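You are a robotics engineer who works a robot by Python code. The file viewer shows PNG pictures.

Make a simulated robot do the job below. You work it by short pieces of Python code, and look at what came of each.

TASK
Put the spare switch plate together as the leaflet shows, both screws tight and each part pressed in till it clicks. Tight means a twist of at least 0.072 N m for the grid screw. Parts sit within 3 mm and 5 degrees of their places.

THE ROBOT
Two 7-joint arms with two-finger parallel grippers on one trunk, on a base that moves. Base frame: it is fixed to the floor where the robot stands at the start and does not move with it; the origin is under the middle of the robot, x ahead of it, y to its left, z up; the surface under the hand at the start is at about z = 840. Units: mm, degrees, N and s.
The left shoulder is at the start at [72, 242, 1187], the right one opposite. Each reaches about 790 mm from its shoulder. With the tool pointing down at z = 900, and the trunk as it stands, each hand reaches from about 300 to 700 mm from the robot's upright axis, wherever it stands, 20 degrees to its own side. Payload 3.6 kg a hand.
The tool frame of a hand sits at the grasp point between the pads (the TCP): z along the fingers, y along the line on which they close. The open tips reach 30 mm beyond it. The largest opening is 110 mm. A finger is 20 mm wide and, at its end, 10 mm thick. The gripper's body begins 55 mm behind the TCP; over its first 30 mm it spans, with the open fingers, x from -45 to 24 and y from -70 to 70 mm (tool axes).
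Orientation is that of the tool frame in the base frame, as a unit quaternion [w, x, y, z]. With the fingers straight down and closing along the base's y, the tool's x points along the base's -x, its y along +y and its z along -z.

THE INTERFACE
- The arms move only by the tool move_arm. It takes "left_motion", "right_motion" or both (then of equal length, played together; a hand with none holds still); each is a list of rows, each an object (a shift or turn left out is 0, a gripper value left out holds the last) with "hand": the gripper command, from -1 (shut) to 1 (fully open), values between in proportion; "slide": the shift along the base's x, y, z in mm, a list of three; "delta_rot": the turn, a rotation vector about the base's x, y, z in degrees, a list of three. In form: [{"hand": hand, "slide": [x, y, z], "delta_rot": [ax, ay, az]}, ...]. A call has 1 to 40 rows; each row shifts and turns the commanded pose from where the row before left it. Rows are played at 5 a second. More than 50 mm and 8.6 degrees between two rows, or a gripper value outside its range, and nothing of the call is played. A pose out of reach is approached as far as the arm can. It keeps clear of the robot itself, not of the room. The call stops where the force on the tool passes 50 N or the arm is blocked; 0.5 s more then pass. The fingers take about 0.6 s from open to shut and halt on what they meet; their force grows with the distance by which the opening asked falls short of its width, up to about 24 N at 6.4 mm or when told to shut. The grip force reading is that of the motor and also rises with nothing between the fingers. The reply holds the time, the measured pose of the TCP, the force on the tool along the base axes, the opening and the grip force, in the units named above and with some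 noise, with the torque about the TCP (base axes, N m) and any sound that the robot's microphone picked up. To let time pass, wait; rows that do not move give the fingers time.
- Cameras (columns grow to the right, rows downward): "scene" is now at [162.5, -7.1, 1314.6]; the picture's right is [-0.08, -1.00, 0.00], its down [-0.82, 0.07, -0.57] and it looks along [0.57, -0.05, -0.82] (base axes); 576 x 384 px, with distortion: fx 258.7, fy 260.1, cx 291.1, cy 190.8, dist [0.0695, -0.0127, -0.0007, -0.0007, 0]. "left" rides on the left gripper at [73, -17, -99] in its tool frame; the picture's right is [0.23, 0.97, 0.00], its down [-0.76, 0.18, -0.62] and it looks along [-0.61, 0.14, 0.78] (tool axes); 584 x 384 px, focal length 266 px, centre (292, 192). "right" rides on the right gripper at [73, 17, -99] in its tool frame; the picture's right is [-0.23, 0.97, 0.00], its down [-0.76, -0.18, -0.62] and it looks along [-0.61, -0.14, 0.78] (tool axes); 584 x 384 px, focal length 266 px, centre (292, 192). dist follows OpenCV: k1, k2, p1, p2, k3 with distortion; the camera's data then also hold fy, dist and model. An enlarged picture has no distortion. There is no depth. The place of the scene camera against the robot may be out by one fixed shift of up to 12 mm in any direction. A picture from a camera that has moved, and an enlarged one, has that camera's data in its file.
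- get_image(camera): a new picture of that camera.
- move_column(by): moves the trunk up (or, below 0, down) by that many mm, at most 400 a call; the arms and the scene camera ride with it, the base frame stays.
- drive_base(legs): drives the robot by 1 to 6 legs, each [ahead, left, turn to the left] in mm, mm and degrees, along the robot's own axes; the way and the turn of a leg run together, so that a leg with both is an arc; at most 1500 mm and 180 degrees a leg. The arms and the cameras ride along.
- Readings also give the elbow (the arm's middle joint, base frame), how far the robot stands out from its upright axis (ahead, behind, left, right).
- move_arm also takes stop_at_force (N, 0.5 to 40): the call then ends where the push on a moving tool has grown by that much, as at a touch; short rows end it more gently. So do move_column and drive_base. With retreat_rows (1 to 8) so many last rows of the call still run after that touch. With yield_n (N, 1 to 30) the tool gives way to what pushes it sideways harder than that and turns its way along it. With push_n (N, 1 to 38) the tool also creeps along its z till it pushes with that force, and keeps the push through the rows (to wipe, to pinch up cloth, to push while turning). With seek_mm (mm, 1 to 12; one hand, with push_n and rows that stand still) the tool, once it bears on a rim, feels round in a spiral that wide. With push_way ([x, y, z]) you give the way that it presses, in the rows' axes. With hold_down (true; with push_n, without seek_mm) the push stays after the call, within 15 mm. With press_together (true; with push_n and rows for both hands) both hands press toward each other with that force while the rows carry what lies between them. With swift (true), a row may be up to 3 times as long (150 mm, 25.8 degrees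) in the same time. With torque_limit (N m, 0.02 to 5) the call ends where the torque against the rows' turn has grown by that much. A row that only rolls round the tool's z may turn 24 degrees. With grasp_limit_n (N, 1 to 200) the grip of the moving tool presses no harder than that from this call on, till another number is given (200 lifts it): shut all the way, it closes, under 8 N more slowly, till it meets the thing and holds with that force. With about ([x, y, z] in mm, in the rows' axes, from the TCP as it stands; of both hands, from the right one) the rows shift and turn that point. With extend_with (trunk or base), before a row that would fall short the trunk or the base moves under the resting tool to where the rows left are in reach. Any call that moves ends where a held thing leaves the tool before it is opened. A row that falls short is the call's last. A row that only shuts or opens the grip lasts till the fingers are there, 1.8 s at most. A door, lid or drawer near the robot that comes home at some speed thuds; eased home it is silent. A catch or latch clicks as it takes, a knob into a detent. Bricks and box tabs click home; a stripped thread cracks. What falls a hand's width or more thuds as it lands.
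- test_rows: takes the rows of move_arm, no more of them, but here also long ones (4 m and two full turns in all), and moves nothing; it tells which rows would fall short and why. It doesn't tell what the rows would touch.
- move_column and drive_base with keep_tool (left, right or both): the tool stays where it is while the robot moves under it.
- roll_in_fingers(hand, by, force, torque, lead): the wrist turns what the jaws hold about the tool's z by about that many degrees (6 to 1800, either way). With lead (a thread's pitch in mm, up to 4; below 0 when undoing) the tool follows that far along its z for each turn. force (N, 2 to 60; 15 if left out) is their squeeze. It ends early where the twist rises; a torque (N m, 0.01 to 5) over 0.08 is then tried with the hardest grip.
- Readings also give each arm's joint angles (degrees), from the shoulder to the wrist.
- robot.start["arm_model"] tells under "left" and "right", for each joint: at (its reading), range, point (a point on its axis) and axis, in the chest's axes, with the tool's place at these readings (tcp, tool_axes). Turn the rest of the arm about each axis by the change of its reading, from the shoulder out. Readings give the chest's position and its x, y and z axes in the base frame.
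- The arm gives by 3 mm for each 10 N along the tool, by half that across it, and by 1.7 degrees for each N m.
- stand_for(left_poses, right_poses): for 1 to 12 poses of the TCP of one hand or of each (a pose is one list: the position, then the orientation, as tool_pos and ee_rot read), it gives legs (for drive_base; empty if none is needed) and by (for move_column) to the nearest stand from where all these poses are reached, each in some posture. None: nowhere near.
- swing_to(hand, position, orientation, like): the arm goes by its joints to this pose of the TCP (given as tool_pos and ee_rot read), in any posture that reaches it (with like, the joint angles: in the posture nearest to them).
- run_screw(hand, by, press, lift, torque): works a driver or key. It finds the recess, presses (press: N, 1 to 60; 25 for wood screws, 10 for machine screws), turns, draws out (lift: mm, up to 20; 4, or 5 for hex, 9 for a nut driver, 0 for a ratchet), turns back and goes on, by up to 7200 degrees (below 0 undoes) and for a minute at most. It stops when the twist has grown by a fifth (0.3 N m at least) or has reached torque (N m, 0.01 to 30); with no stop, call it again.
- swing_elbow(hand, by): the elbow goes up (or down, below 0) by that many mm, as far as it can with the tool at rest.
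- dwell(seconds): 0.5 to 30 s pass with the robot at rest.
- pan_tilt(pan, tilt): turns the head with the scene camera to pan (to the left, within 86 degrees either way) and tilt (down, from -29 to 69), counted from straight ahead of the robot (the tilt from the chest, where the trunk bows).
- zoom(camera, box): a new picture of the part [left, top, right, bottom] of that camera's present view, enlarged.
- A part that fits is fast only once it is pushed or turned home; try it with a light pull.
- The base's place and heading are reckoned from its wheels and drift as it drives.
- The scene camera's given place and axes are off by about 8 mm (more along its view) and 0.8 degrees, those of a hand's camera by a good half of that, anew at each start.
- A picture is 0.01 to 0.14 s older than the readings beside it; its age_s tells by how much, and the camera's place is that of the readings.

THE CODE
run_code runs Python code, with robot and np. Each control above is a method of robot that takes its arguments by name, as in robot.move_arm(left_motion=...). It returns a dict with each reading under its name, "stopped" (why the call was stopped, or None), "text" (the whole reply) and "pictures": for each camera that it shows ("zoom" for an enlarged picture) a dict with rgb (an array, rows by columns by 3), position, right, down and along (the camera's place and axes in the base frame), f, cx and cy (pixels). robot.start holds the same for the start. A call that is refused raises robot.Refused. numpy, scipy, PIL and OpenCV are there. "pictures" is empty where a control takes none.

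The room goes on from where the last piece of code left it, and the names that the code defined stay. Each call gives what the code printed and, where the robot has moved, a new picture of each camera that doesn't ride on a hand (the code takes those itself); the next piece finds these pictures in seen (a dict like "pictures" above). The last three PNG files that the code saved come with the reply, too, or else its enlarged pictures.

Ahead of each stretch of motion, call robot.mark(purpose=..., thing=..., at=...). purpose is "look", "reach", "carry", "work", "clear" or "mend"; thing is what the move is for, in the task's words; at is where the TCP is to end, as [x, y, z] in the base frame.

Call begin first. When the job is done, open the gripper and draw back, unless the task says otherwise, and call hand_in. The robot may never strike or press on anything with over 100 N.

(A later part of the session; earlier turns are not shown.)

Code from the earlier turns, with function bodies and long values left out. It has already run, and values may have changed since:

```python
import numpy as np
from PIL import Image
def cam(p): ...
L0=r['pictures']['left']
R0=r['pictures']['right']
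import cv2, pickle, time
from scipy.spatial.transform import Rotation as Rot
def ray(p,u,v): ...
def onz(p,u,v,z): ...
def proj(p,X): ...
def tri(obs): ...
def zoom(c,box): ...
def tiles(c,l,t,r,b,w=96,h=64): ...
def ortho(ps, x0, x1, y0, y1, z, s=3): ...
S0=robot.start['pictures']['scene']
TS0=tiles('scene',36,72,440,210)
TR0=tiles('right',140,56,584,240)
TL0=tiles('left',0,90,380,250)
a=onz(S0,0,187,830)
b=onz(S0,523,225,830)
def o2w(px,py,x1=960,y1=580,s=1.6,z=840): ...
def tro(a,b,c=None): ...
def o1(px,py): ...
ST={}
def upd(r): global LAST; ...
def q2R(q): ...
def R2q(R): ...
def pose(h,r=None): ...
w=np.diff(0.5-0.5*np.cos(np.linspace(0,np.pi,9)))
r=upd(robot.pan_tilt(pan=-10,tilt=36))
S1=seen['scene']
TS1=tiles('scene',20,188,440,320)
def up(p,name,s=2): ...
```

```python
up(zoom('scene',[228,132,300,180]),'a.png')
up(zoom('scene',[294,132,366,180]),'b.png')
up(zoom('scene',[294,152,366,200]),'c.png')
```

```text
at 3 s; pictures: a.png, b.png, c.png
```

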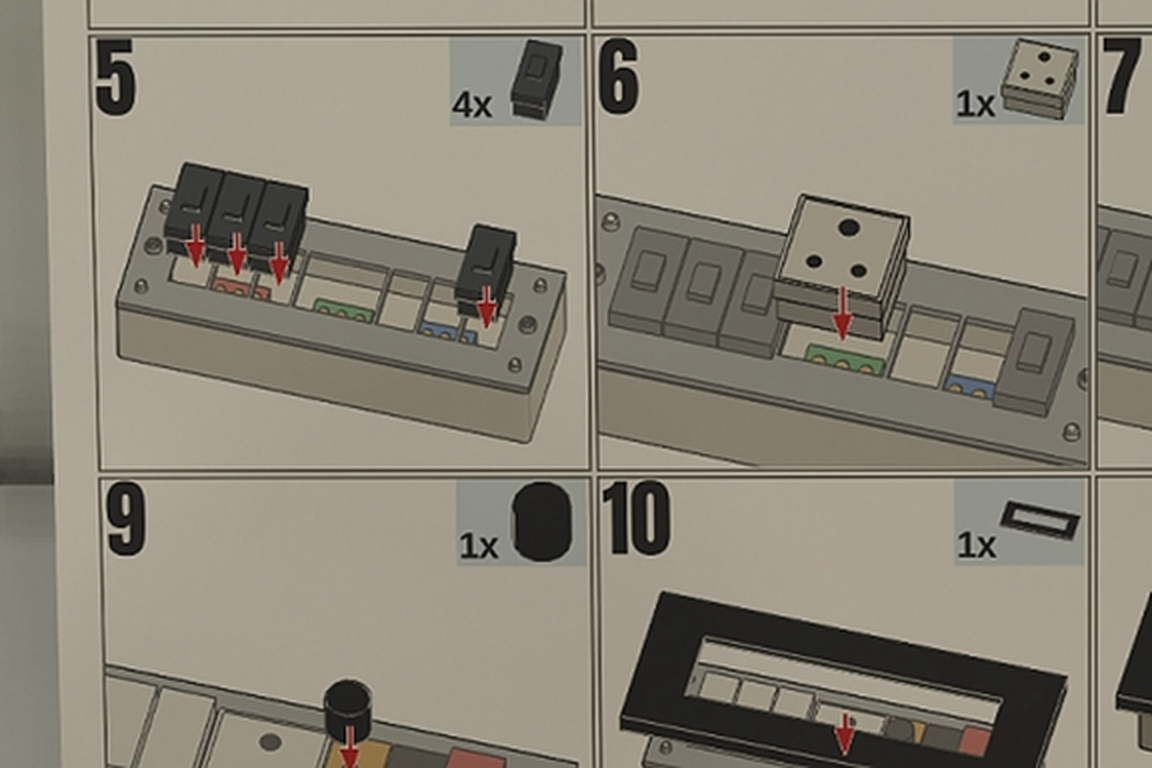

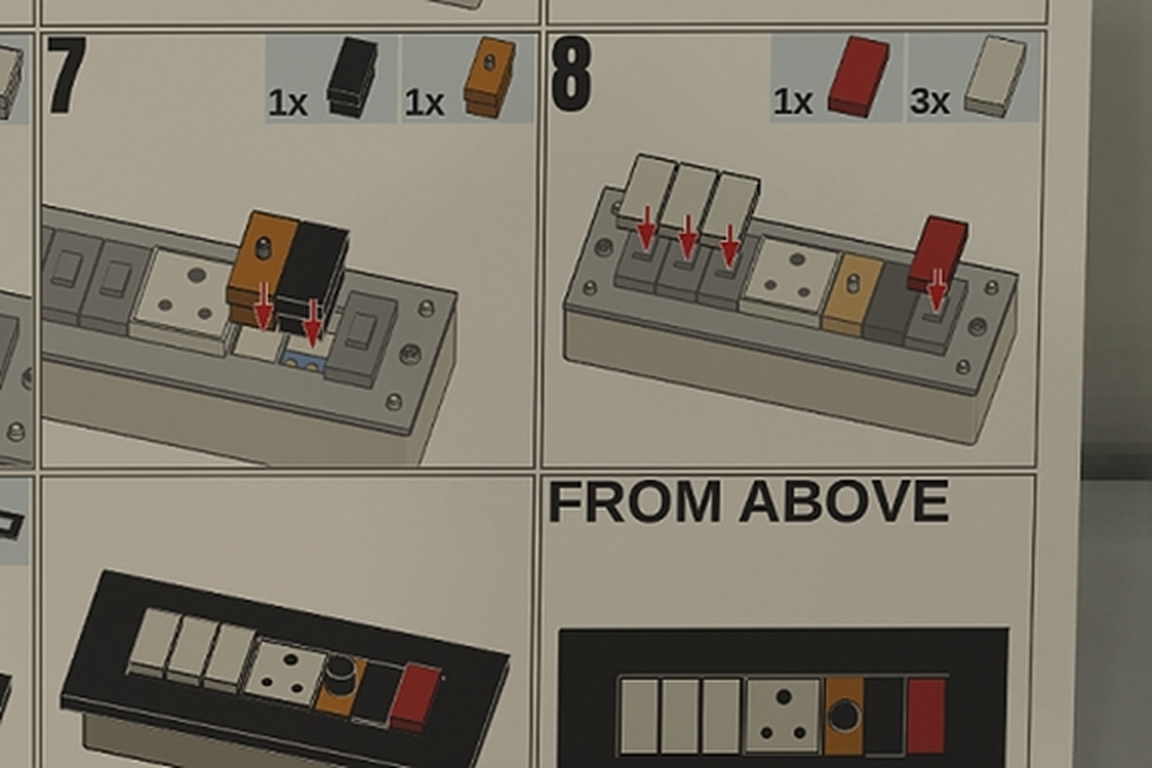

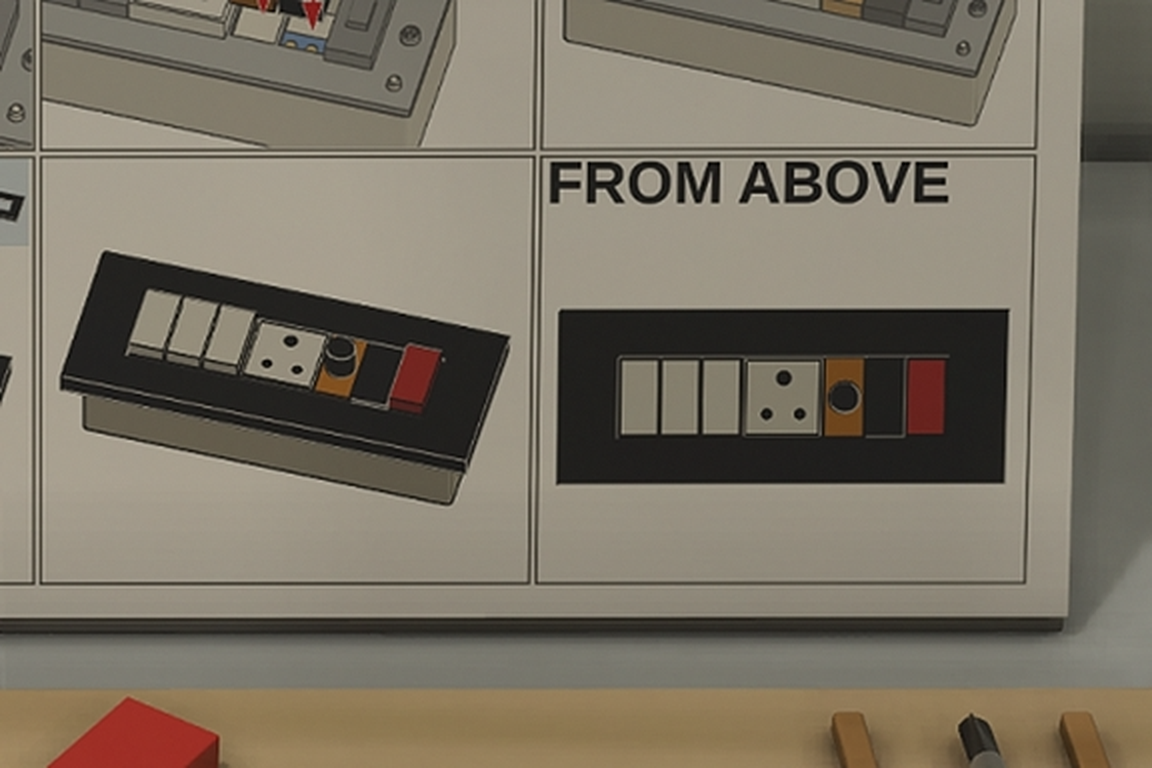

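```python
from scipy.optimize import least_squares
AM=robot.start['arm_model']
def fkc(h,q,full=False):
    m=AM[h]; R=np.eye(3); t=np.zeros(3); pts=[]
    for i in range(7):
        ax=np.array(m['axis'][i]); ax/=np.linalg.norm(ax); p=np.array(m['point'][i])
        pts.append(R@p+t)
        Ri=Rot.from_rotvec(ax*np.radians(q[i]-m['at'][i])).as_matrix()
        t=R@(p-Ri@p)+t; R=R@Ri
    P=R@np.array(m['tcp'])+t; Rt=R@np.array(m['tool_axes']).T
    return (P,Rt,pts) if full else (P,Rt)
def chest(r=None):
    r=r or ST
    return np.array(r['chest position']),np.array(r['chest axes']).T
def fk(h,q,ch=None):
    c,C=ch or chest(); P,R,pts=fkc(h,q,True); return c+C@P,C@R,[c+C@p for p in pts]
print(fk('right',ST['right_joint angles'])[:2],ST['right_tool_pos'])
RD=np.diag([-1.,1,-1])
def Rz(d): return Rot.from_euler('z',d,degrees=True).as_matrix()
def Rx(d): return Rot.from_euler('x',d,degrees=True).as_matrix()
def Ry(d): return Rot.from_euler('y',d,degrees=True).as_matrix()
def ik(h,P,R,q0,ch=None,w=0.02):
    rg=np.array(AM[h]['range']); q0=np.clip(np.array(q0,float),rg[:,0]+.01,rg[:,1]-.01)
    def f(q):
        p,r,_=fk(h,q,ch)
        return np.r_[p-P,200*Rot.from_matrix(r@R.T).as_rotvec(),w*(q-q0)[:6]]
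    s=least_squares(f,q0,bounds=(rg[:,0],rg[:,1]))
    return s.x,np.linalg.norm(s.fun[:6])
CH0=chest()
D=370
for h,name,a,l,z,yaw in [('left','red',257,396,880,0),('left','red',257,396,880,-90),('left','swA',160,399,890,-180),('left','swA',160,399,890,0),('left','grid',157,284,872,0),('left','blue',-33,232,880,-45),('left','box',0,60,890,-90),('left','box',0,-60,890,-90),('left','box',0,-60,890,0),('left','screw',0,-107,1090,-90),('left','cover',208,58,872,-90),
   ('right','green',123,-131,880,0),('right','green',123,-131,880,-90),('right','box',0,0,890,-90),('right','box',0,85,920,-90),('right','redrock',264,-200,872,-125),('right','orange',-60,-419,890,-80),('right','driver',134,-376,872,0),('right','driver',134,-376,872,-180)]:
    q,e=ik(h,np.array([a+D,l,z]),Rz(yaw)@RD,list(ST[h+'_joint angles'][:6])+[ST[h+'_joint angles'][6]+(yaw if h=='left' else -yaw)])
    print(h,name,yaw,np.round(q),round(e,1),np.round(fk(h,q)[2][3]))
```

```text
(array([ 400.49420263, -290.39705106, 1130.24186185]), array([[-9.99977565e-01, -4.89434668e-04, -1.24473227e-03],
       [-4.22601225e-04,  9.99999980e-01, -3.47641924e-05],
       [ 1.24480688e-03,  2.15841923e-05, -9.99977629e-01]])) [400.5, -288.9, 1129.9]
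left red 0 [  93.   32. -112.   37.  132.  -85.   28.] 0.0 [ 349.  384. 1151.]
left red -90 [  93.   32. -112.   37.  132.  -85.  -62.] 0.0 [ 349.  384. 1151.]
left swA -180 [  96.   56. -107.   81.  117.  -85. -131.] 0.0 [ 269.  485. 1172.]
left swA 0 [  96.   56. -107.   81.  117.  -85.   49.] 0.0 [ 269.  485. 1172.]
left grid 0 [  93.   46. -104.   88.  111.  -85.   67.] 0.0 [ 307.  447. 1156.]
left blue -45 [  88.   60. -105.  134.   96.  -92.   59.] 0.0 [ 249.  497. 1146.]
left box -90 [  86.   25.  -98.  117.  105. -101.   35.] 0.0 [ 360.  346. 1121.]
left box -90 [  88.    2. -100.   98.  108.  -98.   38.] 0.0 [ 380.  225. 1127.]
left box 0 [  88.    2. -100.   98.  108.  -98.  128.] 0.0 [ 380.  225. 1127.]
left screw -90 [ 116.   -5.  -90.   90.  142. -107.   39.] 0.0 [ 367.  182. 1279.]
left cover -90 [  93.    8. -107.   59.  119.  -86.  -14.] 0.0 [ 383.  254. 1148.]
right green 0 [  97.   29. -110.   95. -117.   83. -137.] 0.0 [ 360. -367. 1171.]
right green -90 [  97.   29. -110.   95. -117.   83.  -47.] 0.0 [ 360. -367. 1171.]
right box -90 [  97.   11. -109.  109. -122.   86.  -16.] 0.0 [ 384. -274. 1171.]
right box -90 [  99.   -4. -105.   95. -116.   89.  -18.] 0.0 [ 382. -194. 1185.]
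right redrock -125 [  92.   17. -107.   45. -106.   86.  -52.] 0.0 [ 377. -305. 1144.]
right orange -80 [ 117.   96. -131.  128. -131.   88.  -91.] 0.0 [  69. -555. 1165.]
right driver 0 [ 100.   57. -115.   89. -111.   78. -170.] 0.0 [ 265. -490. 1179.]
right driver -180 [ 100.   57. -115.   89. -111.   78.   10.] 0.0 [ 265. -490. 1179.]
at 3 s; pictures: none, as the robot has not moved
```

```python
B=Rz(9.8)
for n,p in [('cab floor',onz(S0,172,206,0)),('cab floor2',onz(S0,147,270,0)),('bed',onz(S0,98,300,0)),('bed2',onz(S0,110,250,300)),('bed3',onz(S0,30,383,300)),('right cab',onz(S0,480,305,0))]: print(n,np.round(B@p))
for z in (900,950,1000,1050): print(z,np.round(B@onz(S1,55,102,z)),np.round(B@onz(S1,0,135,z)))
print(np.round(B@onz(S1,92,160,830)),np.round(B@onz(S1,0,205,830)))
print('leaflet',np.round(B@onz(S1,232,191,830)),np.round(B@onz(S1,361,191,830)))
Image.fromarray(zoom('scene',[0,60,240,220])['rgb']).save('a.png')
Image.fromarray(zoom('left',[340,0,584,260])['rgb']).save('b.png')
```

```text
cab floor [911. 788.   0.]
cab floor2 [537. 777.  -0.]
bed [388. 940.  -0.]
bed2 [519. 781. 300.]
bed3 [101. 804. 300.]
right cab [ 517. -823.    0.]
900 [1553. 1194.  900.] [1157. 1115.  900.]
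950 [1400. 1061.  950.] [1048.  992.  950.]
1000 [1246.  929. 1000.] [ 939.  868. 1000.]
1050 [1092.  797. 1050.] [ 829.  745. 1050.]
[1096.  782.  830.] [822. 877. 830.]
leaflet [892. 210. 830.] [ 890. -226.  830.]
at 3 s; pictures: a.png, b.png
```

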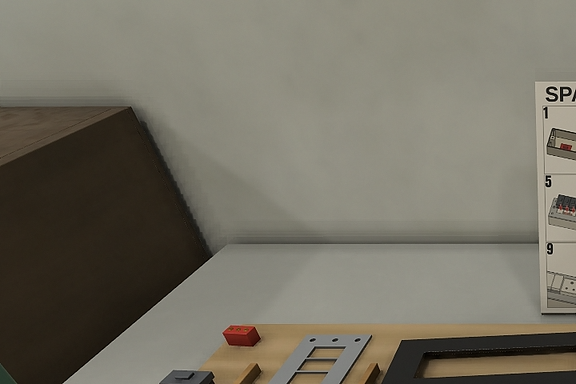

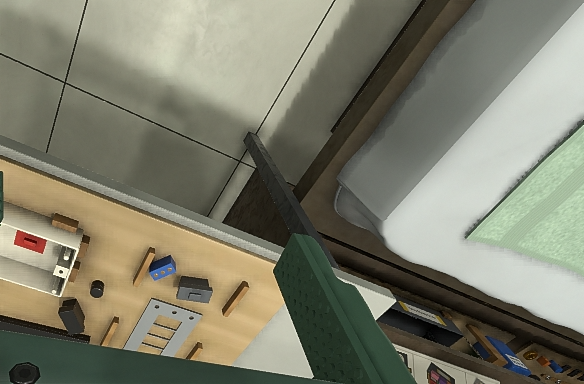

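```python
tgt=np.array([215.1,142.8,0]); cur=np.array([-4.4,-0.7,0]); th=-9.6
v=Rz(0.2-th/2)@(tgt-cur)
robot.mark(purpose='reach',thing='switch plate box',at=(tgt+Rz(-9.8)@np.array([375,246,1174])).round().tolist())
r=upd(robot.drive_base(legs=[[float(v[0]),float(v[1]),th]]))
print(r['text'])
r=upd(robot.pan_tilt(pan=0,tilt=52))
print(r['text'])
```

```text
time_s: 6.5
left_tool_pos: [621.6, 325.2, 1173.1]
left_ee_rot: [0.0, 0.082, 0.997, -0.001]
left_wrist_force: [1.1, -0.3, -0.6]
left_wrist_torque: [0.02, -0.01, -0.05]
left_width: 110.1
left_finger_force: 0.0
left_joint angles: [132.4, 57.9, -94.0, 121.2, 163.8, -127.0, 110.8]
left_elbow: [526.2, 588.4, 1292.7]
right_tool_pos: [564.6, -210.2, 1130.1]
right_ee_rot: [-0.001, 0.082, 0.997, 0.0]
right_wrist_force: [-1.1, 0.3, 1.1]
right_wrist_torque: [0.01, -0.02, -0.01]
right_width: 109.9
right_finger_force: 0.1
right_joint angles: [137.0, 62.4, -110.0, 118.5, -106.8, 116.5, -165.0]
right_elbow: [339.4, -393.3, 1285.2]
trunk travel left (down, up): [-303.0, 460.0]
robot x, y, heading: [213.4, 138.5, -9.3]
stands out: [456.0, 293.0, 555.0, 576.0]
chest position: [268.4, 132.4, 1190.1]
chest axes: [[0.976, -0.162, -0.1455], [0.1637, 0.9865, -0.0003], [0.1436, -0.0236, 0.9894]]
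head pan, tilt: [-10.0, 36.0]
time_s: 7.7
left_tool_pos: [620.7, 325.1, 1173.0]
left_ee_rot: [0.0, 0.081, 0.997, 0.0]
left_wrist_force: [-1.0, 0.2, 0.0]
left_wrist_torque: [0.0, 0.01, -0.05]
left_width: 110.1
left_finger_force: 0.0
left_joint angles: [132.5, 57.9, -94.0, 121.2, 163.8, -127.0, 110.8]
left_elbow: [526.2, 588.4, 1292.7]
right_tool_pos: [563.5, -210.8, 1129.8]
right_ee_rot: [-0.001, 0.082, 0.997, 0.0]
right_wrist_force: [-0.8, 1.0, 0.4]
right_wrist_torque: [-0.01, 0.01, -0.05]
right_width: 109.9
right_finger_force: 0.1
right_joint angles: [137.1, 62.4, -110.0, 118.5, -106.8, 116.6, -165.0]
right_elbow: [339.4, -393.3, 1285.2]
trunk travel left (down, up): [-303.0, 460.0]
robot x, y, heading: [213.2, 138.4, -9.3]
stands out: [455.0, 293.0, 555.0, 577.0]
chest position: [267.3, 132.8, 1189.4]
chest axes: [[0.9761, -0.1619, -0.145], [0.1637, 0.9865, 0.0], [0.1431, -0.0238, 0.9894]]
head pan, tilt: [0.1, 52.0]
at 8 s; pictures: scene
```

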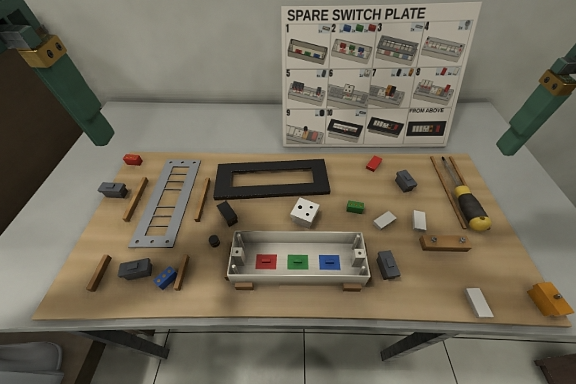

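```python
S2=seen['scene']; ST2=dict(ST)
TS2=tiles('scene',70,144,576,322)
L2=robot.get_image(camera='left')['pictures']['left']; R2=robot.get_image(camera='right')['pictures']['right']
TL2=tiles('left',0,0,440,250); TR2=tiles('right',150,0,584,250)
BW=Rz(9.8); OW=np.array([563.,177,0])
def toW(P): return BW@np.asarray(P,float)-OW
def toB(P): return BW.T@(np.asarray(P,float)+OW)
def camW(p):
    q=dict(p); q['position']=toW(p['position'])
    for k in('right','down','along'): q[k]=BW@np.array(p[k])
    return q
def poseW(h,r=None):
    P,R=pose(h,r); return toW(P),BW@R
for n,T in (('a',TS2),('b',TL2),('c',TR2)):
    Image.fromarray(ortho([camW(p) for p in T],-120,330,-480,480,840,1.6)).save(n+'.png')
print(cam(L2),cam(R2),cam(S2))
```

```text
{'position': [545.6, 320.0, 1272.2], 'right': [-0.0642, 0.9979, 0.0002], 'down': [0.7813, 0.0502, 0.6223], 'along': [0.621, 0.04, -0.7828], 'f': 266.1, 'cx': 292.0, 'cy': 192.0, 'age_s': 0.03} {'position': [494.6, -182.3, 1228.0], 'right': [0.384, 0.9234, -0.001], 'down': [0.7234, -0.3002, 0.6218], 'along': [0.5738, -0.2396, -0.7832], 'f': 266.1, 'cx': 292.0, 'cy': 192.0, 'age_s': 0.047} {'position': [380.5, 114.1, 1319.1], 'right': [-0.1621, -0.9868, 0.0], 'down': [-0.7773, 0.1277, -0.616], 'along': [0.6078, -0.0999, -0.7878], 'f': 258.7, 'cx': 291.1, 'cy': 190.8, 'fy': 260.1, 'dist': [0.0695, -0.0127, -0.0007, -0.0007, 0.0], 'model': 'radial', 'age_s': 0.036}
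at 8 s; pictures: a.png, b.png, c.png
```

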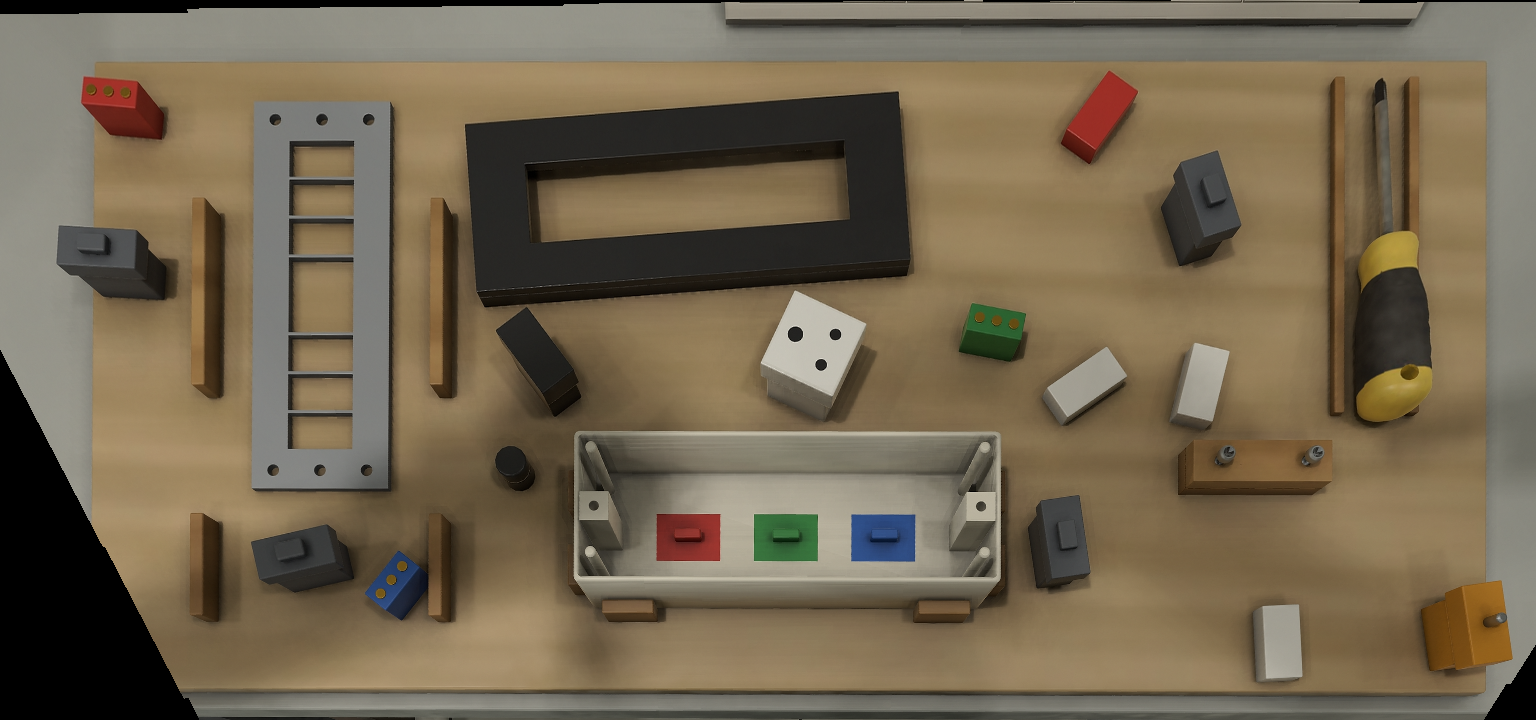

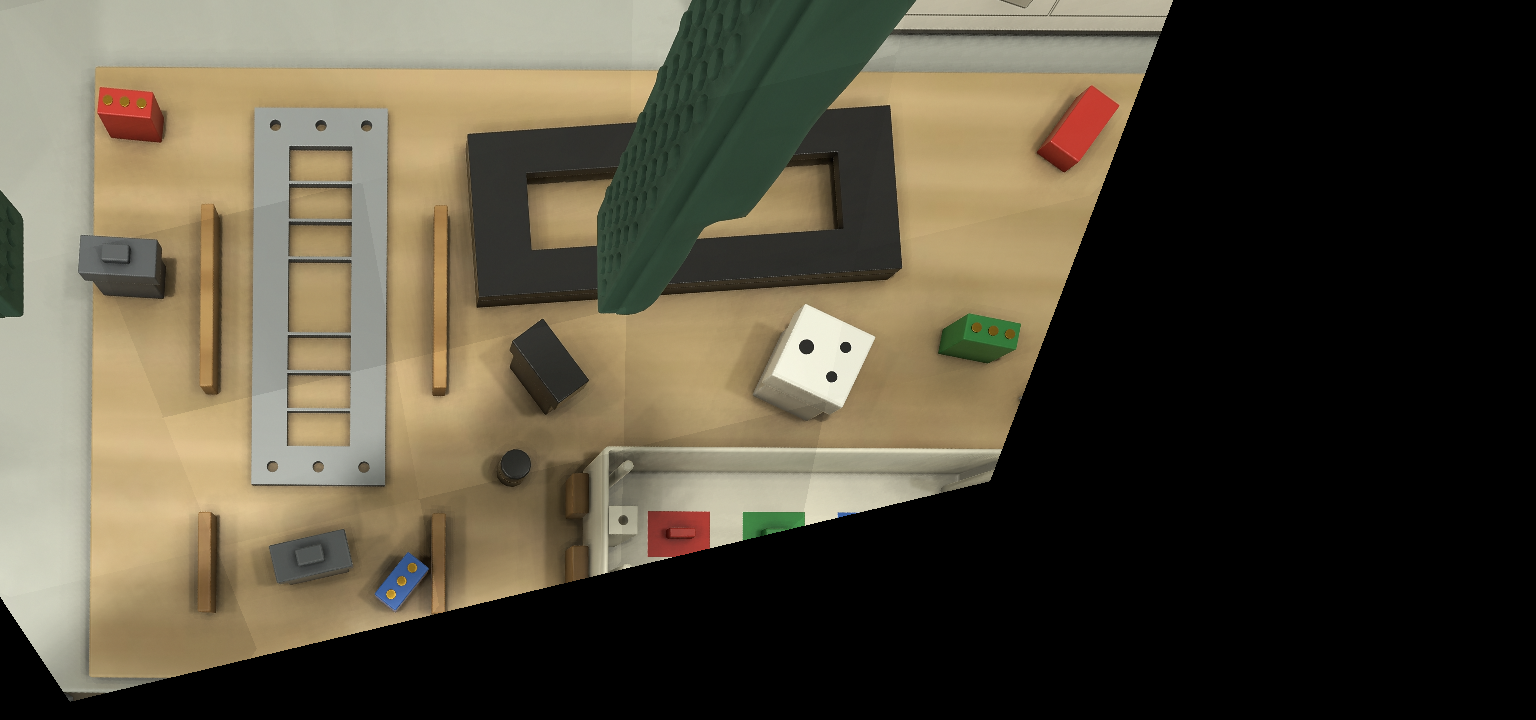

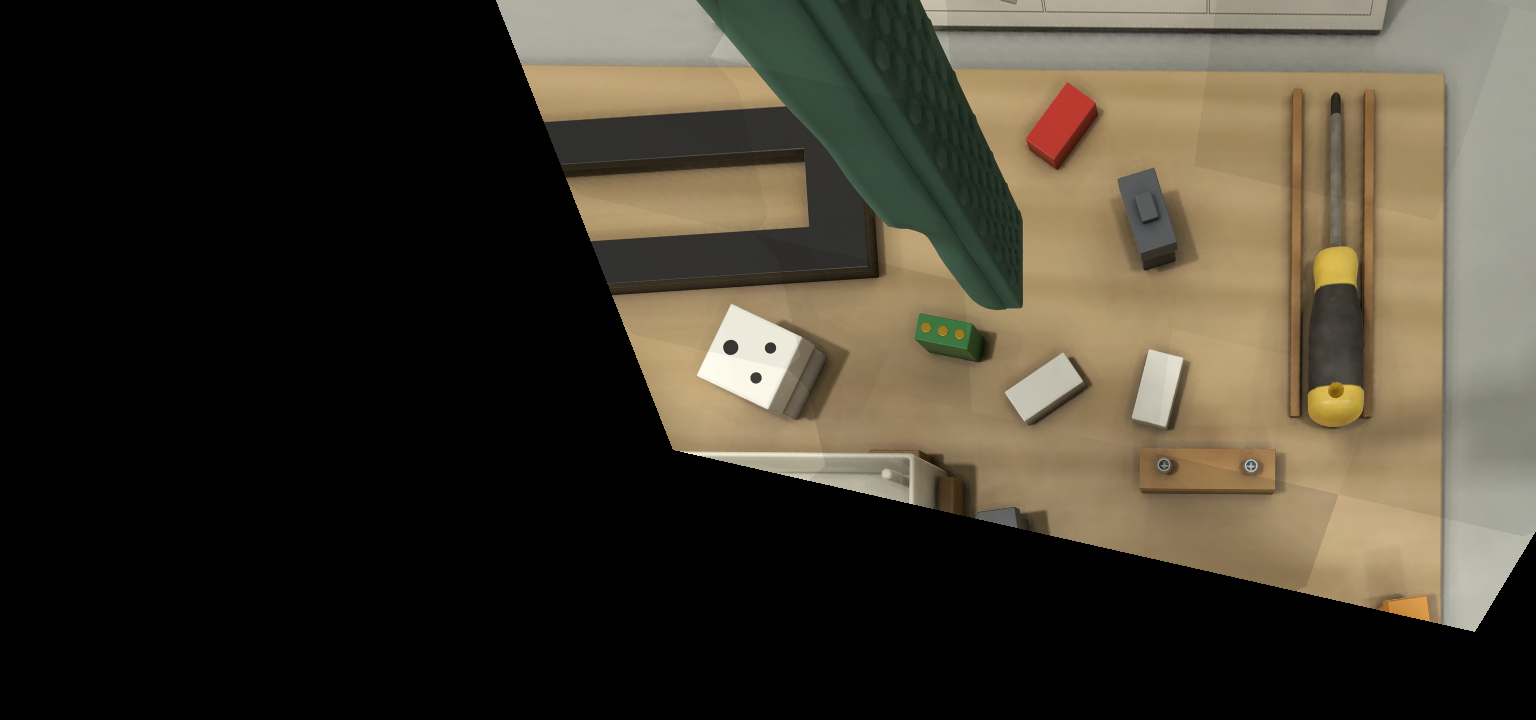

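```python
from scipy.ndimage import gaussian_filter1d, map_coordinates
VIEWS={}
CAL={'left':np.zeros(6),'right':np.zeros(6)}   # mount error in camera axes: shift mm, turn deg
VC={}    # own correction of scene views
STAND={0:np.zeros(3),1:np.zeros(3)}
def mkview(name,c,tl,stand=1,tool=None):
    ps=[camW(p) for p in tl]
    pos=np.mean([p['position'] for p in ps],0)
    M=np.mean([np.stack([p['right'],p['down'],p['along']],1) for p in ps],0)
    U,_,Vt=np.linalg.svd(M)
    V=dict(name=name,cam=c,tiles=ps,pos=pos,R=U@Vt,stand=stand,tool=tool,sd=np.std([p['position'] for p in ps],0))
    VIEWS[name]=V; VC.setdefault(name,np.zeros(6)); return V
def vpose(V,cal=None,vc=None,st=None):
    cal=CAL if cal is None else cal; vc=VC if vc is None else vc; st=STAND if st is None else st
    e=vc[V['name']]+(cal[V['cam']] if V['cam'] in cal else 0)
    pos=V['pos']+V['R']@e[:3]; R=V['R']@Rot.from_rotvec(np.radians(e[3:])).as_matrix()
    if V['stand']!=1:
        s=st[V['stand']]; Q=Rz(s[2]); pos=Q@pos+np.array([s[0],s[1],0]); R=Q@R
    return pos,R
def vt(V):
    pos,R=vpose(V)
    return [dict(p,position=pos,right=R[:,0],down=R[:,1],along=R[:,2]) for p in V['tiles']]
def sample(V,P):
    P=np.asarray(P,float); sh=P.shape[:-1]; P=P.reshape(-1,3)
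    out=np.full((len(P),3),np.nan); best=np.zeros(len(P))
    for p in vt(V):
        uv=proj(p,P); H,W=p['rgb'].shape[:2]
        m=np.minimum(np.minimum(uv[:,0],W-1-uv[:,0]),np.minimum(uv[:,1],H-1-uv[:,1]))
        m=np.where(m>0,m+p['f'],0); k=m>best
        if k.any():
            for c in range(3): out[k,c]=map_coordinates(p['rgb'][...,c],[uv[k,1]-PXO,uv[k,0]-PXO],order=1,output=float,mode='nearest')
            best[k]=m[k]
    return out.reshape(sh+(3,))
PXO=0.5
def edge(V,P,N,rng,step=0.05,sig=0.2,pol=None):
    t=np.arange(-rng-3*sig,rng+3*sig+1e-6,step)
    I=sample(V,P[:,None,:]+t[None,:,None]*N[:,None,:])
    ok=~np.isnan(I).any((1,2)); I=np.nan_to_num(I)
    G=gaussian_filter1d(I,sig/step,axis=1,order=1)/step
    g=np.linalg.norm(G,axis=2) if pol is None else np.maximum(G@np.asarray(pol,float),0)
    g[:,np.abs(t)>rng]=0
    i=g.argmax(1); return t[i],g[np.arange(len(P)),i]*ok
def circ(V,c,r,rng=1.5,pol=None,it=3):
    c=np.array(c,float); th=np.linspace(0,2*np.pi,48,endpoint=False); N=np.stack([np.cos(th),np.sin(th),0*th],1)
    for k in range(it):
        t,g=edge(V,c+r*N,N,rng if k==0 else min(rng,0.8),pol=pol)
        if (g>0).sum()<40: return None
        s=least_squares(lambda x:(N[:,:2]@x[:2]+x[2]-t),[0,0,0],loss='cauchy',f_scale=0.1 if k else .3)
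        c[:2]+=s.x[:2]; r+=s.x[2]
    return c,r,float(np.median(np.abs(s.fun))),float(np.percentile(np.abs(s.fun),80))
def ncoord(V,X):
    pos,R=vpose(V); d=R.T@(np.asarray(X)-pos); return d[:2]/d[2]
def vortho(V,c,half,s=8,hy=None):
    hy=hy or half
    xs=c[0]+np.arange(half,-half,-1/s)-.5/s; ys=c[1]+np.arange(hy,-hy,-1/s)-.5/s
    X,Y=np.meshgrid(xs,ys,indexing='ij')
    return np.nan_to_num(sample(V,np.stack([X,Y,np.full_like(X,c[2])],-1))).astype(np.uint8)
for n,c,t,s in [('S0','scene',TS0,0),('S1','scene',TS1,0),('S2','scene',TS2,1),('L0','left',TL0,0),('R0','right',TR0,0),('L2','left',TL2,1),('R2','right',TR2,1)]:
    V=mkview(n,c,t,s); print(n,V['pos'].round(1),V['sd'].round(2),len(t))
print([ (p['f'],p['cx'],p['cy']) for p in TL2[:3]])
```

```text
S0 [-401.7 -156.3 1314.6] [0. 0. 0.] 15
S1 [-380.7 -164.2 1346.4] [0. 0. 0.] 15
S2 [-2.0750e+02  2.0000e-01  1.3191e+03] [0. 0. 0.] 24
L0 [-309.9  100.3 1273.1] [0. 0. 0.] 15
R0 [-200.5 -172.2 1290.9] [0. 0. 0.] 24
L2 [ -79.8  231.2 1272.2] [0. 0. 0.] 25
R2 [ -44.6 -272.5 1228. ] [0. 0. 0.] 25
[(1596.5, 1752.0, 1152.0), (1596.5, 1228.0, 1152.0), (1596.5, 700.0, 1152.0)]
at 8 s; pictures: none, as the robot has not moved
```

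```python
oW=lambda px,py: np.array([330-(py)/1.6,480-(px)/1.6,840.])
oA=lambda px,py: toW(o2w(px,py)); oB=lambda px,py: toW(o1(px,py))
FE={}
for n in ['g1','g2','g3','g4','g5','g6']: FE[n]=(845,3.2)
for c in 'rbn':
    for i in '123': FE[c+i]=(862,3.0)
FE.update(k1=(877,4.3),k2=(877,3.3),k3=(877,3.3),bL=(887,2.6),bR=(887,2.6))
M={'S2':(oW,dict(g1=(275,120),g2=(322,120),g3=(369,120),g4=(273,470),g5=(320,470),g6=(366,470),r1=(91,90),r2=(108,91),r3=(126,92),b1=(401,566),b2=(391,580),b3=(380,593),n1=(979,317),n2=(996,320),n3=(1013,324),k1=(795,334),k2=(835,334),k3=(821,365),bL=(593,505),bR=(981,506))),
'L2':(oW,dict(g1=(275,125),g2=(321,125),g3=(366,126),g4=(272,466),g5=(318,466),g6=(364,467),r1=(108,100),r2=(125,102),r3=(142,103),b1=(412,567),b2=(402,581),b3=(391,594),n1=(976,327),n2=(993,331),n3=(1010,335),k1=(806,346),k2=(845,347),k3=(831,377),bL=(623,520))),
'R2':(oW,dict(n1=(925,328),n2=(942,331),n3=(959,334),k1=(730,347),k2=(770,348),k3=(755,378))),
'S0':(oA,dict(g1=(378,94),g2=(424,102),g3=(470,109),g4=(315,438),g5=(361,446),g6=(407,454),r1=(195,19),r2=(212,23),r3=(228,28),b1=(418,541),b2=(405,553),b3=(392,565),n1=(1028,394),n2=(1045,400),n3=(1061,406),k1=(839,370),k2=(879,377),k3=(860,404),bL=(604,490),bR=(985,557))),
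'R0':(oA,dict(g4=(310,440),g5=(356,449),g6=(401,457),r1=(188,37),r2=(205,42),r3=(221,47),b1=(407,553),b2=(394,565),b3=(381,576),n1=(1006,416),n2=(1022,422),n3=(1037,428),k1=(819,398),k2=(857,405),k3=(838,432),bL=(583,524),bR=(956,593))),
'L0':(oB,dict(g4=(141,74),g5=(197,84),g6=(253,94),b1=(283,207),b2=(267,221),b3=(251,234),bL=(540,159),bR=(1007,242)))}
OBS={}
def toz(V,X,z):
    pos,_=vpose(V); d=X-pos; return pos+d*(z-pos[2])/d[2]
for vn,(f,d) in M.items():
    V=VIEWS[vn]; out=[]
    for n,px in d.items():
        z,r=FE[n]; res=circ(V,toz(V,f(*px),z),r)
        if res is None: out.append(n+':none'); continue
        OBS[vn,n]=ncoord(V,res[0]); out.append(f'{n}:{res[1]:.2f}/{res[3]:.2f}')
    print(vn,*out)
# rough corners, by eye
MC={'S2':(oW,dict(cTL=(95,62),cTR=(1485,61),cBR=(1485,691),s1=(1226,454),s2=(1315,454))),'L2':(oW,dict(cTL=(96,67),cBL=(89,676))),'R2':(oW,dict(cTR=(1444,74),s1=(1163,465),s2=(1251,466))),
'S0':(oA,dict(cBL=(102,627),s1=(1247,565),s2=(1335,580))),'R0':(oA,dict(cTR=(1546,266),s1=(1216,589),s2=(1301,605)))}
WT={}
for vn,(f,d) in MC.items():
    for n,px in d.items(): OBS[vn,n]=ncoord(VIEWS[vn],f(*px)); WT[vn,n]=0.2
PT={}
def vray(V,xy):
    pos,R=vpose(V); d=R@np.r_[xy,1]; return pos,d/np.linalg.norm(d)
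def triv(n,vs=None):
    A=np.zeros((3,3));b=np.zeros(3)
    for (vn,k),xy in OBS.items():
        if k==n and (vs is None or vn in vs):
            o,d=vray(VIEWS[vn],xy); Mx=np.eye(3)-np.outer(d,d);A+=Mx;b+=Mx@o
    return np.linalg.solve(A,b)
EXTRA=[]
def BA(verbose=True,tool_sd=(0.25,0.06)):
    cnt={}
    for vn,n in OBS: cnt[n]=cnt.get(n,0)+1
    names=[n for n in cnt if cnt[n]>1]; obs=[k for k in OBS if cnt[k[1]]>1]
    vns=sorted({k[0] for k in obs})
    for n in names:
        if n not in PT: PT[n]=triv(n)
    x0=np.r_[CAL['left'],CAL['right'],STAND[0],np.concatenate([VC[v] for v in vns]),np.concatenate([PT[n] for n in names])]
    idx={v:[i for i,k in enumerate(obs) if k[0]==v] for v in vns}
    pi=np.array([names.index(k[1]) for k in obs]); xy=np.array([OBS[k] for k in obs]); wt=np.array([WT.get(k,1.) for k in obs])
    def un(x):
        return {'left':x[:6],'right':x[6:12]},{0:x[12:15],1:np.zeros(3)},{v:x[15+6*i:21+6*i] for i,v in enumerate(vns)},x[15+6*len(vns):].reshape(-1,3)
    def f(x,raw=False):
        cal,st,vc,P=un(x); res=np.zeros((len(obs),2)); pr=[]
        for v in vns:
            V=VIEWS[v]; pos,R=vpose(V,cal,vc,st); i=idx[v]; d=(P[pi[i]]-pos)@R
            res[i]=(d[:,:2]/d[:,2:]-xy[i])*d[:,2:]
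            if not raw: res[i]*=(wt[i]/(0.04+0.0002*d[:,2]))[:,None]
            pr.append(vc[v]/(np.array([12,12,15,1,1,1]) if V['cam']=='scene' else np.repeat(tool_sd,3)))
        if raw: return res
        r=res.ravel(); r=np.sign(r)*np.sqrt(2*4*np.log1p(r*r/8))
        PP=dict(zip(names,P))
        ex=[np.atleast_1d(e(PP,cal)) for e in EXTRA]
        return np.concatenate([r,*pr,cal['left']/[3,3,3,.4,.4,.4],cal['right']/[3,3,3,.4,.4,.4],st[0]/[8,8,.6],*ex])
    s=least_squares(f,x0,method='lm')
    cal,st,vc,P=un(s.x); CAL.update(cal); STAND.update(st); VC.update(vc); PT.update(dict(zip(names,P)))
    sd=np.sqrt(np.diag(np.linalg.inv(s.jac.T@s.jac))); res=f(s.x,True)
    if verbose:
        print('left',cal['left'].round(2),sd[:6].round(2));print('right',cal['right'].round(2),sd[6:12].round(2));print('stand',st[0].round(2))
        for v in vns: print(v,vc[v].round(2),'rms',np.sqrt((res[idx[v]]**2).mean()).round(2),[(obs[i][1],round(float(np.linalg.norm(res[i])),1)) for i in idx[v] if np.linalg.norm(res[i])*wt[i]>0.5])
    return dict(zip(names,sd[15+6*len(vns):].reshape(-1,3)))
EXTRA.append(lambda P,c: np.array([P['g%d'%i][2]-P['g1'][2] for i in range(2,7)]+[P[k][2]-P['r2'][2] for k in('b2','n2')]+[P['bL'][2]-P['bR'][2],P['cTL'][2]-P['cTR'][2]])/0.15)
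sd=BA()
for n,p in PT.items(): print(n,p.round(1),sd[n].round(1))
```

```text
S2 g1:3.55/0.06 g2:3.56/0.10 g3:3.55/0.08 g4:3.58/0.05 g5:3.58/0.04 g6:3.58/0.05 r1:2.99/0.20 r2:2.98/0.28 r3:3.01/0.25 b1:3.02/0.05 b2:2.99/0.06 b3:2.96/0.05 n1:3.04/0.10 n2:3.03/0.13 n3:3.03/0.10 k1:4.44/0.05 k2:3.34/0.05 k3:3.34/0.05 bL:2.82/0.03 bR:2.83/0.04
L2 g1:3.47/0.05 g2:3.47/0.05 g3:3.46/0.06 g4:3.53/0.05 g5:3.52/0.05 g6:3.52/0.05 r1:2.92/0.15 r2:2.95/0.19 r3:2.93/0.09 b1:2.86/0.05 b2:2.82/0.05 b3:2.78/0.05 n1:2.93/0.06 n2:2.93/0.06 n3:2.93/0.05 k1:4.29/0.05 k2:3.21/0.05 k3:3.22/0.05 bL:2.74/0.04
R2 n1:2.94/0.05 n2:2.94/0.05 n3:2.94/0.05 k1:4.27/0.05 k2:3.19/0.04 k3:3.19/0.05
S0 g1:3.51/0.11 g2:3.50/0.15 g3:3.51/0.11 g4:3.55/0.06 g5:3.51/0.14 g6:3.56/0.05 r1:3.22/0.38 r2:3.28/0.51 r3:3.02/0.37 b1:3.00/0.10 b2:2.99/0.13 b3:3.02/0.15 n1:2.96/0.21 n2:2.98/0.18 n3:2.99/0.11 k1:4.44/0.07 k2:3.32/0.10 k3:3.34/0.06 bL:2.78/0.07 bR:2.79/0.08
R0 g4:3.40/0.05 g5:3.42/0.05 g6:3.42/0.05 r1:2.96/0.23 r2:2.99/0.27 r3:2.96/0.29 b1:2.95/0.06 b2:2.94/0.05 b3:2.93/0.05 n1:2.97/0.10 n2:3.00/0.10 n3:2.97/0.09 k1:4.17/0.05 k2:3.09/0.05 k3:3.10/0.05 bL:2.65/0.05 bR:2.66/0.04
L0 g4:3.43/0.10 g5:3.47/0.05 g6:3.45/0.06 b1:2.92/0.05 b2:2.92/0.05 b3:2.92/0.05 bL:2.69/0.05 bR:2.68/0.05
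left [-0.26 -1.16 -1.52 -0.31 -0.08  0.02] [2.22 2.14 2.13 0.1  0.13 0.15]
right [-0.21  1.05  0.18  0.    0.06 -0.16] [2.19 2.15 2.13 0.09 0.13 0.14]
stand [-2.45 -1.69  0.08]
L0 [ 0.01 -0.11  0.1   0.02  0.02  0.05] rms 0.03 []
L2 [-0.01  0.1  -0.11 -0.02 -0.02 -0.04] rms 0.07 []
R0 [-0.    0.03 -0.01 -0.01  0.01 -0.02] rms 0.13 []
R2 [ 0.   -0.03  0.01  0.01 -0.01  0.01] rms 0.05 []
S0 [-9.77 -0.72 16.19  0.14 -0.16  0.27] rms 0.13 []
S2 [-9.77 -0.15 15.46  0.11 -0.12  0.3 ] rms 0.18 []
g1 [247.3 306.  850.1] [2.8 2.6 2.6]
g2 [247.1 277.9 850.1] [2.7 2.5 2.7]
g3 [246.9 249.9 850.1] [2.7 2.5 2.7]
g4 [ 37.3 307.6 850.1] [2.4 2.4 2.6]
g5 [ 37.1 279.6 850.1] [2.4 2.4 2.6]
g6 [ 36.9 251.6 850.1] [2.4 2.3 2.6]
r1 [249.7 402.1 866.4] [2.9 2.8 2.6]
r2 [248.6 392.  866.6] [2.9 2.8 2.6]
r3 [247.7 382.1 866.6] [2.9 2.7 2.6]
b1 [-27.  222.4 866.7] [2.3 2.2 2.6]
b2 [-34.8 228.7 866.7] [2.3 2.3 2.6]
b3 [-42.7 234.9 866.7] [2.3 2.3 2.6]
n1 [ 114.5 -110.4  866.7] [2.3 2.2 2.6]
n2 [ 112.5 -120.2  866.6] [2.3 2.2 2.6]
n3 [ 110.6 -130.1  866.7] [2.3 2.2 2.6]
k1 [ 98.6  -4.2 876.4] [2.3 2.1 2.6]
k2 [ 98.3 -26.7 876.4] [2.3 2.2 2.6]
k3 [ 81.3 -18.6 876.4] [2.3 2.1 2.6]
bL [ -4.1 106.2 891.1] [2.2 2.1 2.6]
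bR [  -5.6 -104.1  891.1] [2.2 2.1 2.6]
cTL [287.8 418.5 844.8] [3.6 3.2 3.3]
cTR [ 281.3 -420.6  844.8] [3.6 3.2 3.3]
s1 [  33.5 -249.5  870.3] [2.3 2.4 2.8]
s2 [  33.2 -300.1  870.2] [2.4 2.5 2.8]
cBL [-91.5 422.  844.3] [2.6 2.8 3. ]
at 8 s; pictures: none, as the robot has not moved
```

```python
def toolV(V):
    # view in the tool frame
    return V
VIEWS['L2']['tool']=poseW('left',ST2); VIEWS['R2']['tool']=poseW('right',ST2)
for h,V in (('left',VIEWS['L2']),('right',VIEWS['R2'])):
    P,R=V['tool']; print(h,(R.T@(V['pos']-P)).round(2),(R.T@V['R']).round(4))
for h,V,st in (('left',VIEWS['L0'],robot.start),('right',VIEWS['R0'],robot.start)):
    P,R=poseW(h,st); print(h,(R.T@(V['pos']-P)).round(2),(R.T@V['R']).round(4))
print(ST['left_ee_rot'],ST['left_tool_pos'])
ims=[]
for h,p in (('left',L2),('right',R2)):
    P,R=pose(h,ST2); row=[]
    for s in (-1,1):
        uv=proj(p,P+R@np.array([0,s*57,18])); z=zoom(h,[uv[0]-48,uv[1]-32,uv[0]+48,uv[1]+32]); im=z['rgb'].copy()
        for a,b in (([-10,55,30],[10,55,30]),([10,55,30],[10,55,-10]),([-10,55,30],[-10,55,-10]),([10,55,30],[10,65,30])):
            a=proj(z,P+R@(np.array(a)*[1,s,1]));b=proj(z,P+R@(np.array(b)*[1,s,1]))
            cv2.line(im,tuple(np.int32(a)),tuple(np.int32(b)),(255,0,0),1)
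        row.append(im)
    ims.append(np.hstack(row))
Image.fromarray(np.vstack(ims)).save('a.png')
```

```text
left [ 73.29 -17.16 -99.2 ] [[ 2.244e-01 -7.629e-01 -6.064e-01]
 [ 9.745e-01  1.756e-01  1.398e-01]
 [-1.000e-04 -6.223e-01  7.828e-01]]
right [ 72.83  16.84 -98.06] [[-2.280e-01 -7.615e-01 -6.068e-01]
 [ 9.737e-01 -1.780e-01 -1.424e-01]
 [ 4.000e-04 -6.233e-01  7.820e-01]]
left [ 74.23 -15.75 -99.38] [[ 0.2263 -0.7609 -0.6081]
 [ 0.974   0.1791  0.1384]
 [ 0.0036 -0.6236  0.7817]]
right [ 72.49  17.19 -96.72] [[-0.2283 -0.7594 -0.6093]
 [ 0.9736 -0.1771 -0.1441]
 [ 0.0015 -0.6261  0.7797]]
[0.0, 0.081, 0.997, 0.0] [620.7, 325.1, 1173.0]
at 8 s; pictures: a.png
```

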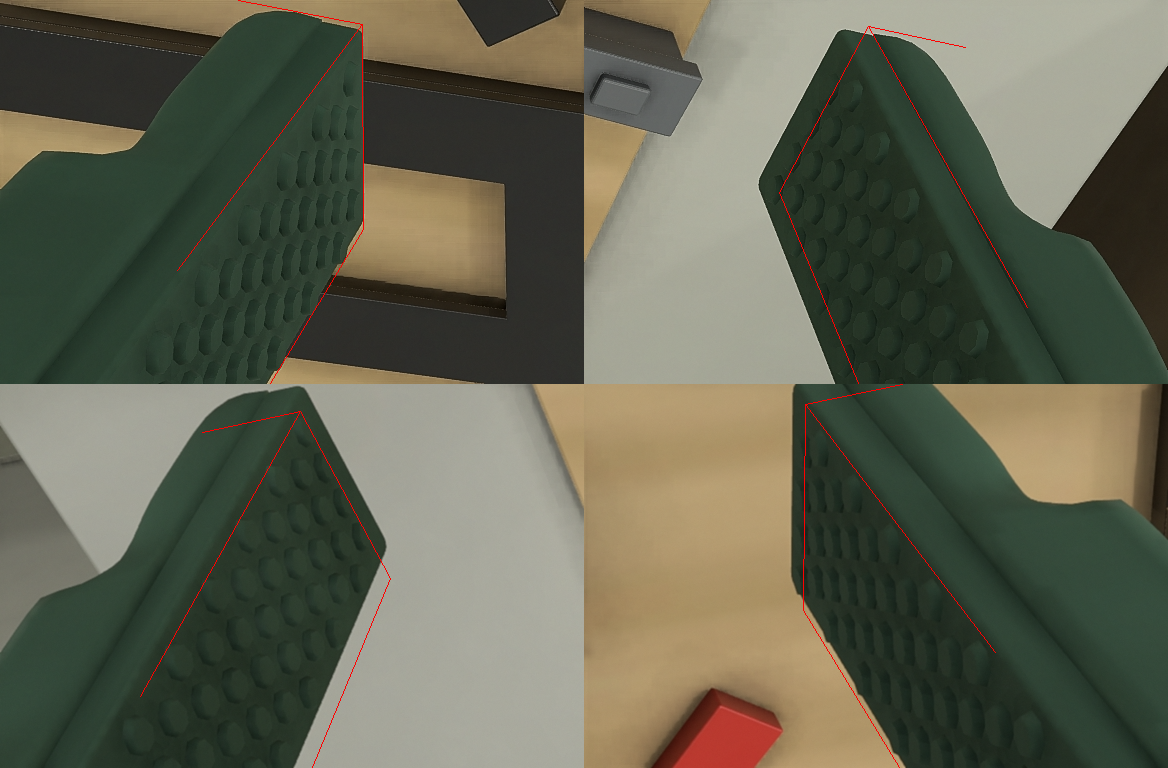

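```python
r=robot.get_image(camera='left'); print([k for k in r if k!='pictures'])
def nomount(h):
    s=1 if h=='left' else -1
    pos=np.array([73.,-17*s,-99]); 
    rt=np.array([0.2283*s,0.9736,0]); rt/=np.linalg.norm(rt)
    pit=np.radians(38.55); f=np.array([-0.9736,0.2283*s,0]); f/=np.linalg.norm(f)
    al=f*np.sin(pit)+np.array([0,0,1])*np.cos(pit); dn=np.cross(al,rt)
    return pos,np.stack([rt,dn,al],1)
MNT={h:nomount(h) for h in('left','right')}
print(MNT)
def vtool(V):
    p,R=MNT[V['cam']]; Rt=V['R']@R.T; return V['pos']-Rt@p,Rt
FV={}
for h,p in (('left',L2),('right',R2)):
    P,R=pose(h,ST2); tl=[]
    for s in (-1,1):
        uv=proj(p,P+R@np.array([0,s*57,21])); tl.append(zoom(h,[uv[0]-48,uv[1]-32,uv[0]+48,uv[1]+32]))
    FV[h]=mkview('F'+h,h,tl)
def finger_edges(V,w,rng):
    P,R=vtool(V); out=[]
    for s in (-1,1):
        for nm,a,b,n in (('tip',[-7,w/2,30],[7,w/2,30],[0,-.92,.39]),('side',[-10,w/2,27],[-10,w/2,8],[-.55,-.83,0]),('end',[10,w/2+1.2,30],[10,w/2+3.5,30],[.9,0,.44])):
            k=np.linspace(0,1,14)[:,None]; X=(np.array(a)*(1-k)+np.array(b)*k)*[1,s,1]; N=np.tile(np.array(n)*[1,s,1],(14,1))
            t,g=edge(V,P+X@R.T,N@R.T,rng,sig=0.12)
            for x,nn,tt,gg in zip(X,N,t,g):
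                if gg>0: out.append((nm,s,x,nn,ncoord(V,P+R@(x+nn*tt)),tt))
    return out
for h in FV:
    V=FV[h]
    for it,rng in enumerate((4,1.5,0.8)):
        E=finger_edges(V,110,rng); mp,mR=MNT[h]
        def f(x):
            c=mp+mR@x[:3]; Rc=mR@Rot.from_rotvec(np.radians(CAL[h][3:])).as_matrix(); o=[]
            for nm,s,X,N,xy,_ in E:
                d=Rc@np.r_[xy,1]; ax={'tip':[1,0,0],'side':[0,0,1],'end':[0,1,0]}[nm]; n=np.cross(d,ax); n/=np.linalg.norm(n); n*=np.sign(n@N)
                o.append(n@(c-X)+x[3])
            return np.array(o)
        s=least_squares(f,np.r_[CAL[h][:3],0],loss='cauchy',f_scale=0.1); CAL[h][:3]=s.x[:3]
    print(h,s.x.round(2),'tool axes',(mR@s.x[:3]).round(2),{(nm,sg):round(float(np.median([r for r,e in zip(s.fun,E) if e[0]==nm and e[1]==sg])),2) for nm in('tip','side','end') for sg in(-1,1)})
FCAL={h:CAL[h][:3].copy() for h in CAL}
```

```text
['stopped', 'text', 'taken']
{'left': (array([ 73., -17., -99.]), array([[ 0.22829796, -0.76141131, -0.60673953],
       [ 0.97359131,  0.17854376,  0.14227469],
       [ 0.        , -0.62319735,  0.78206461]])), 'right': (array([ 73.,  17., -99.]), array([[-0.22829796, -0.76141131, -0.60673953],
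       [ 0.97359131, -0.17854376, -0.14227469],
       [ 0.        , -0.62319735,  0.78206461]]))}
left [ 1.09  0.07 -5.32  0.47] tool axes [ 3.42  0.32 -4.21] {('tip', -1): 0.03, ('tip', 1): -0.01, ('side', -1): -0.07, ('side', 1): 0.02, ('end', -1): 0.03, ('end', 1): -0.02}
right [-0.37  3.41 -7.52 -0.15] tool axes [ 2.05  0.1  -8.01] {('tip', -1): 0.1, ('tip', 1): 0.08, ('side', -1): 0.03, ('side', 1): -0.08, ('end', -1): -0.32, ('end', 1): 0.03}
at 8 s; pictures: 173_zoom.png, 174_zoom.png, 175_zoom.png
```

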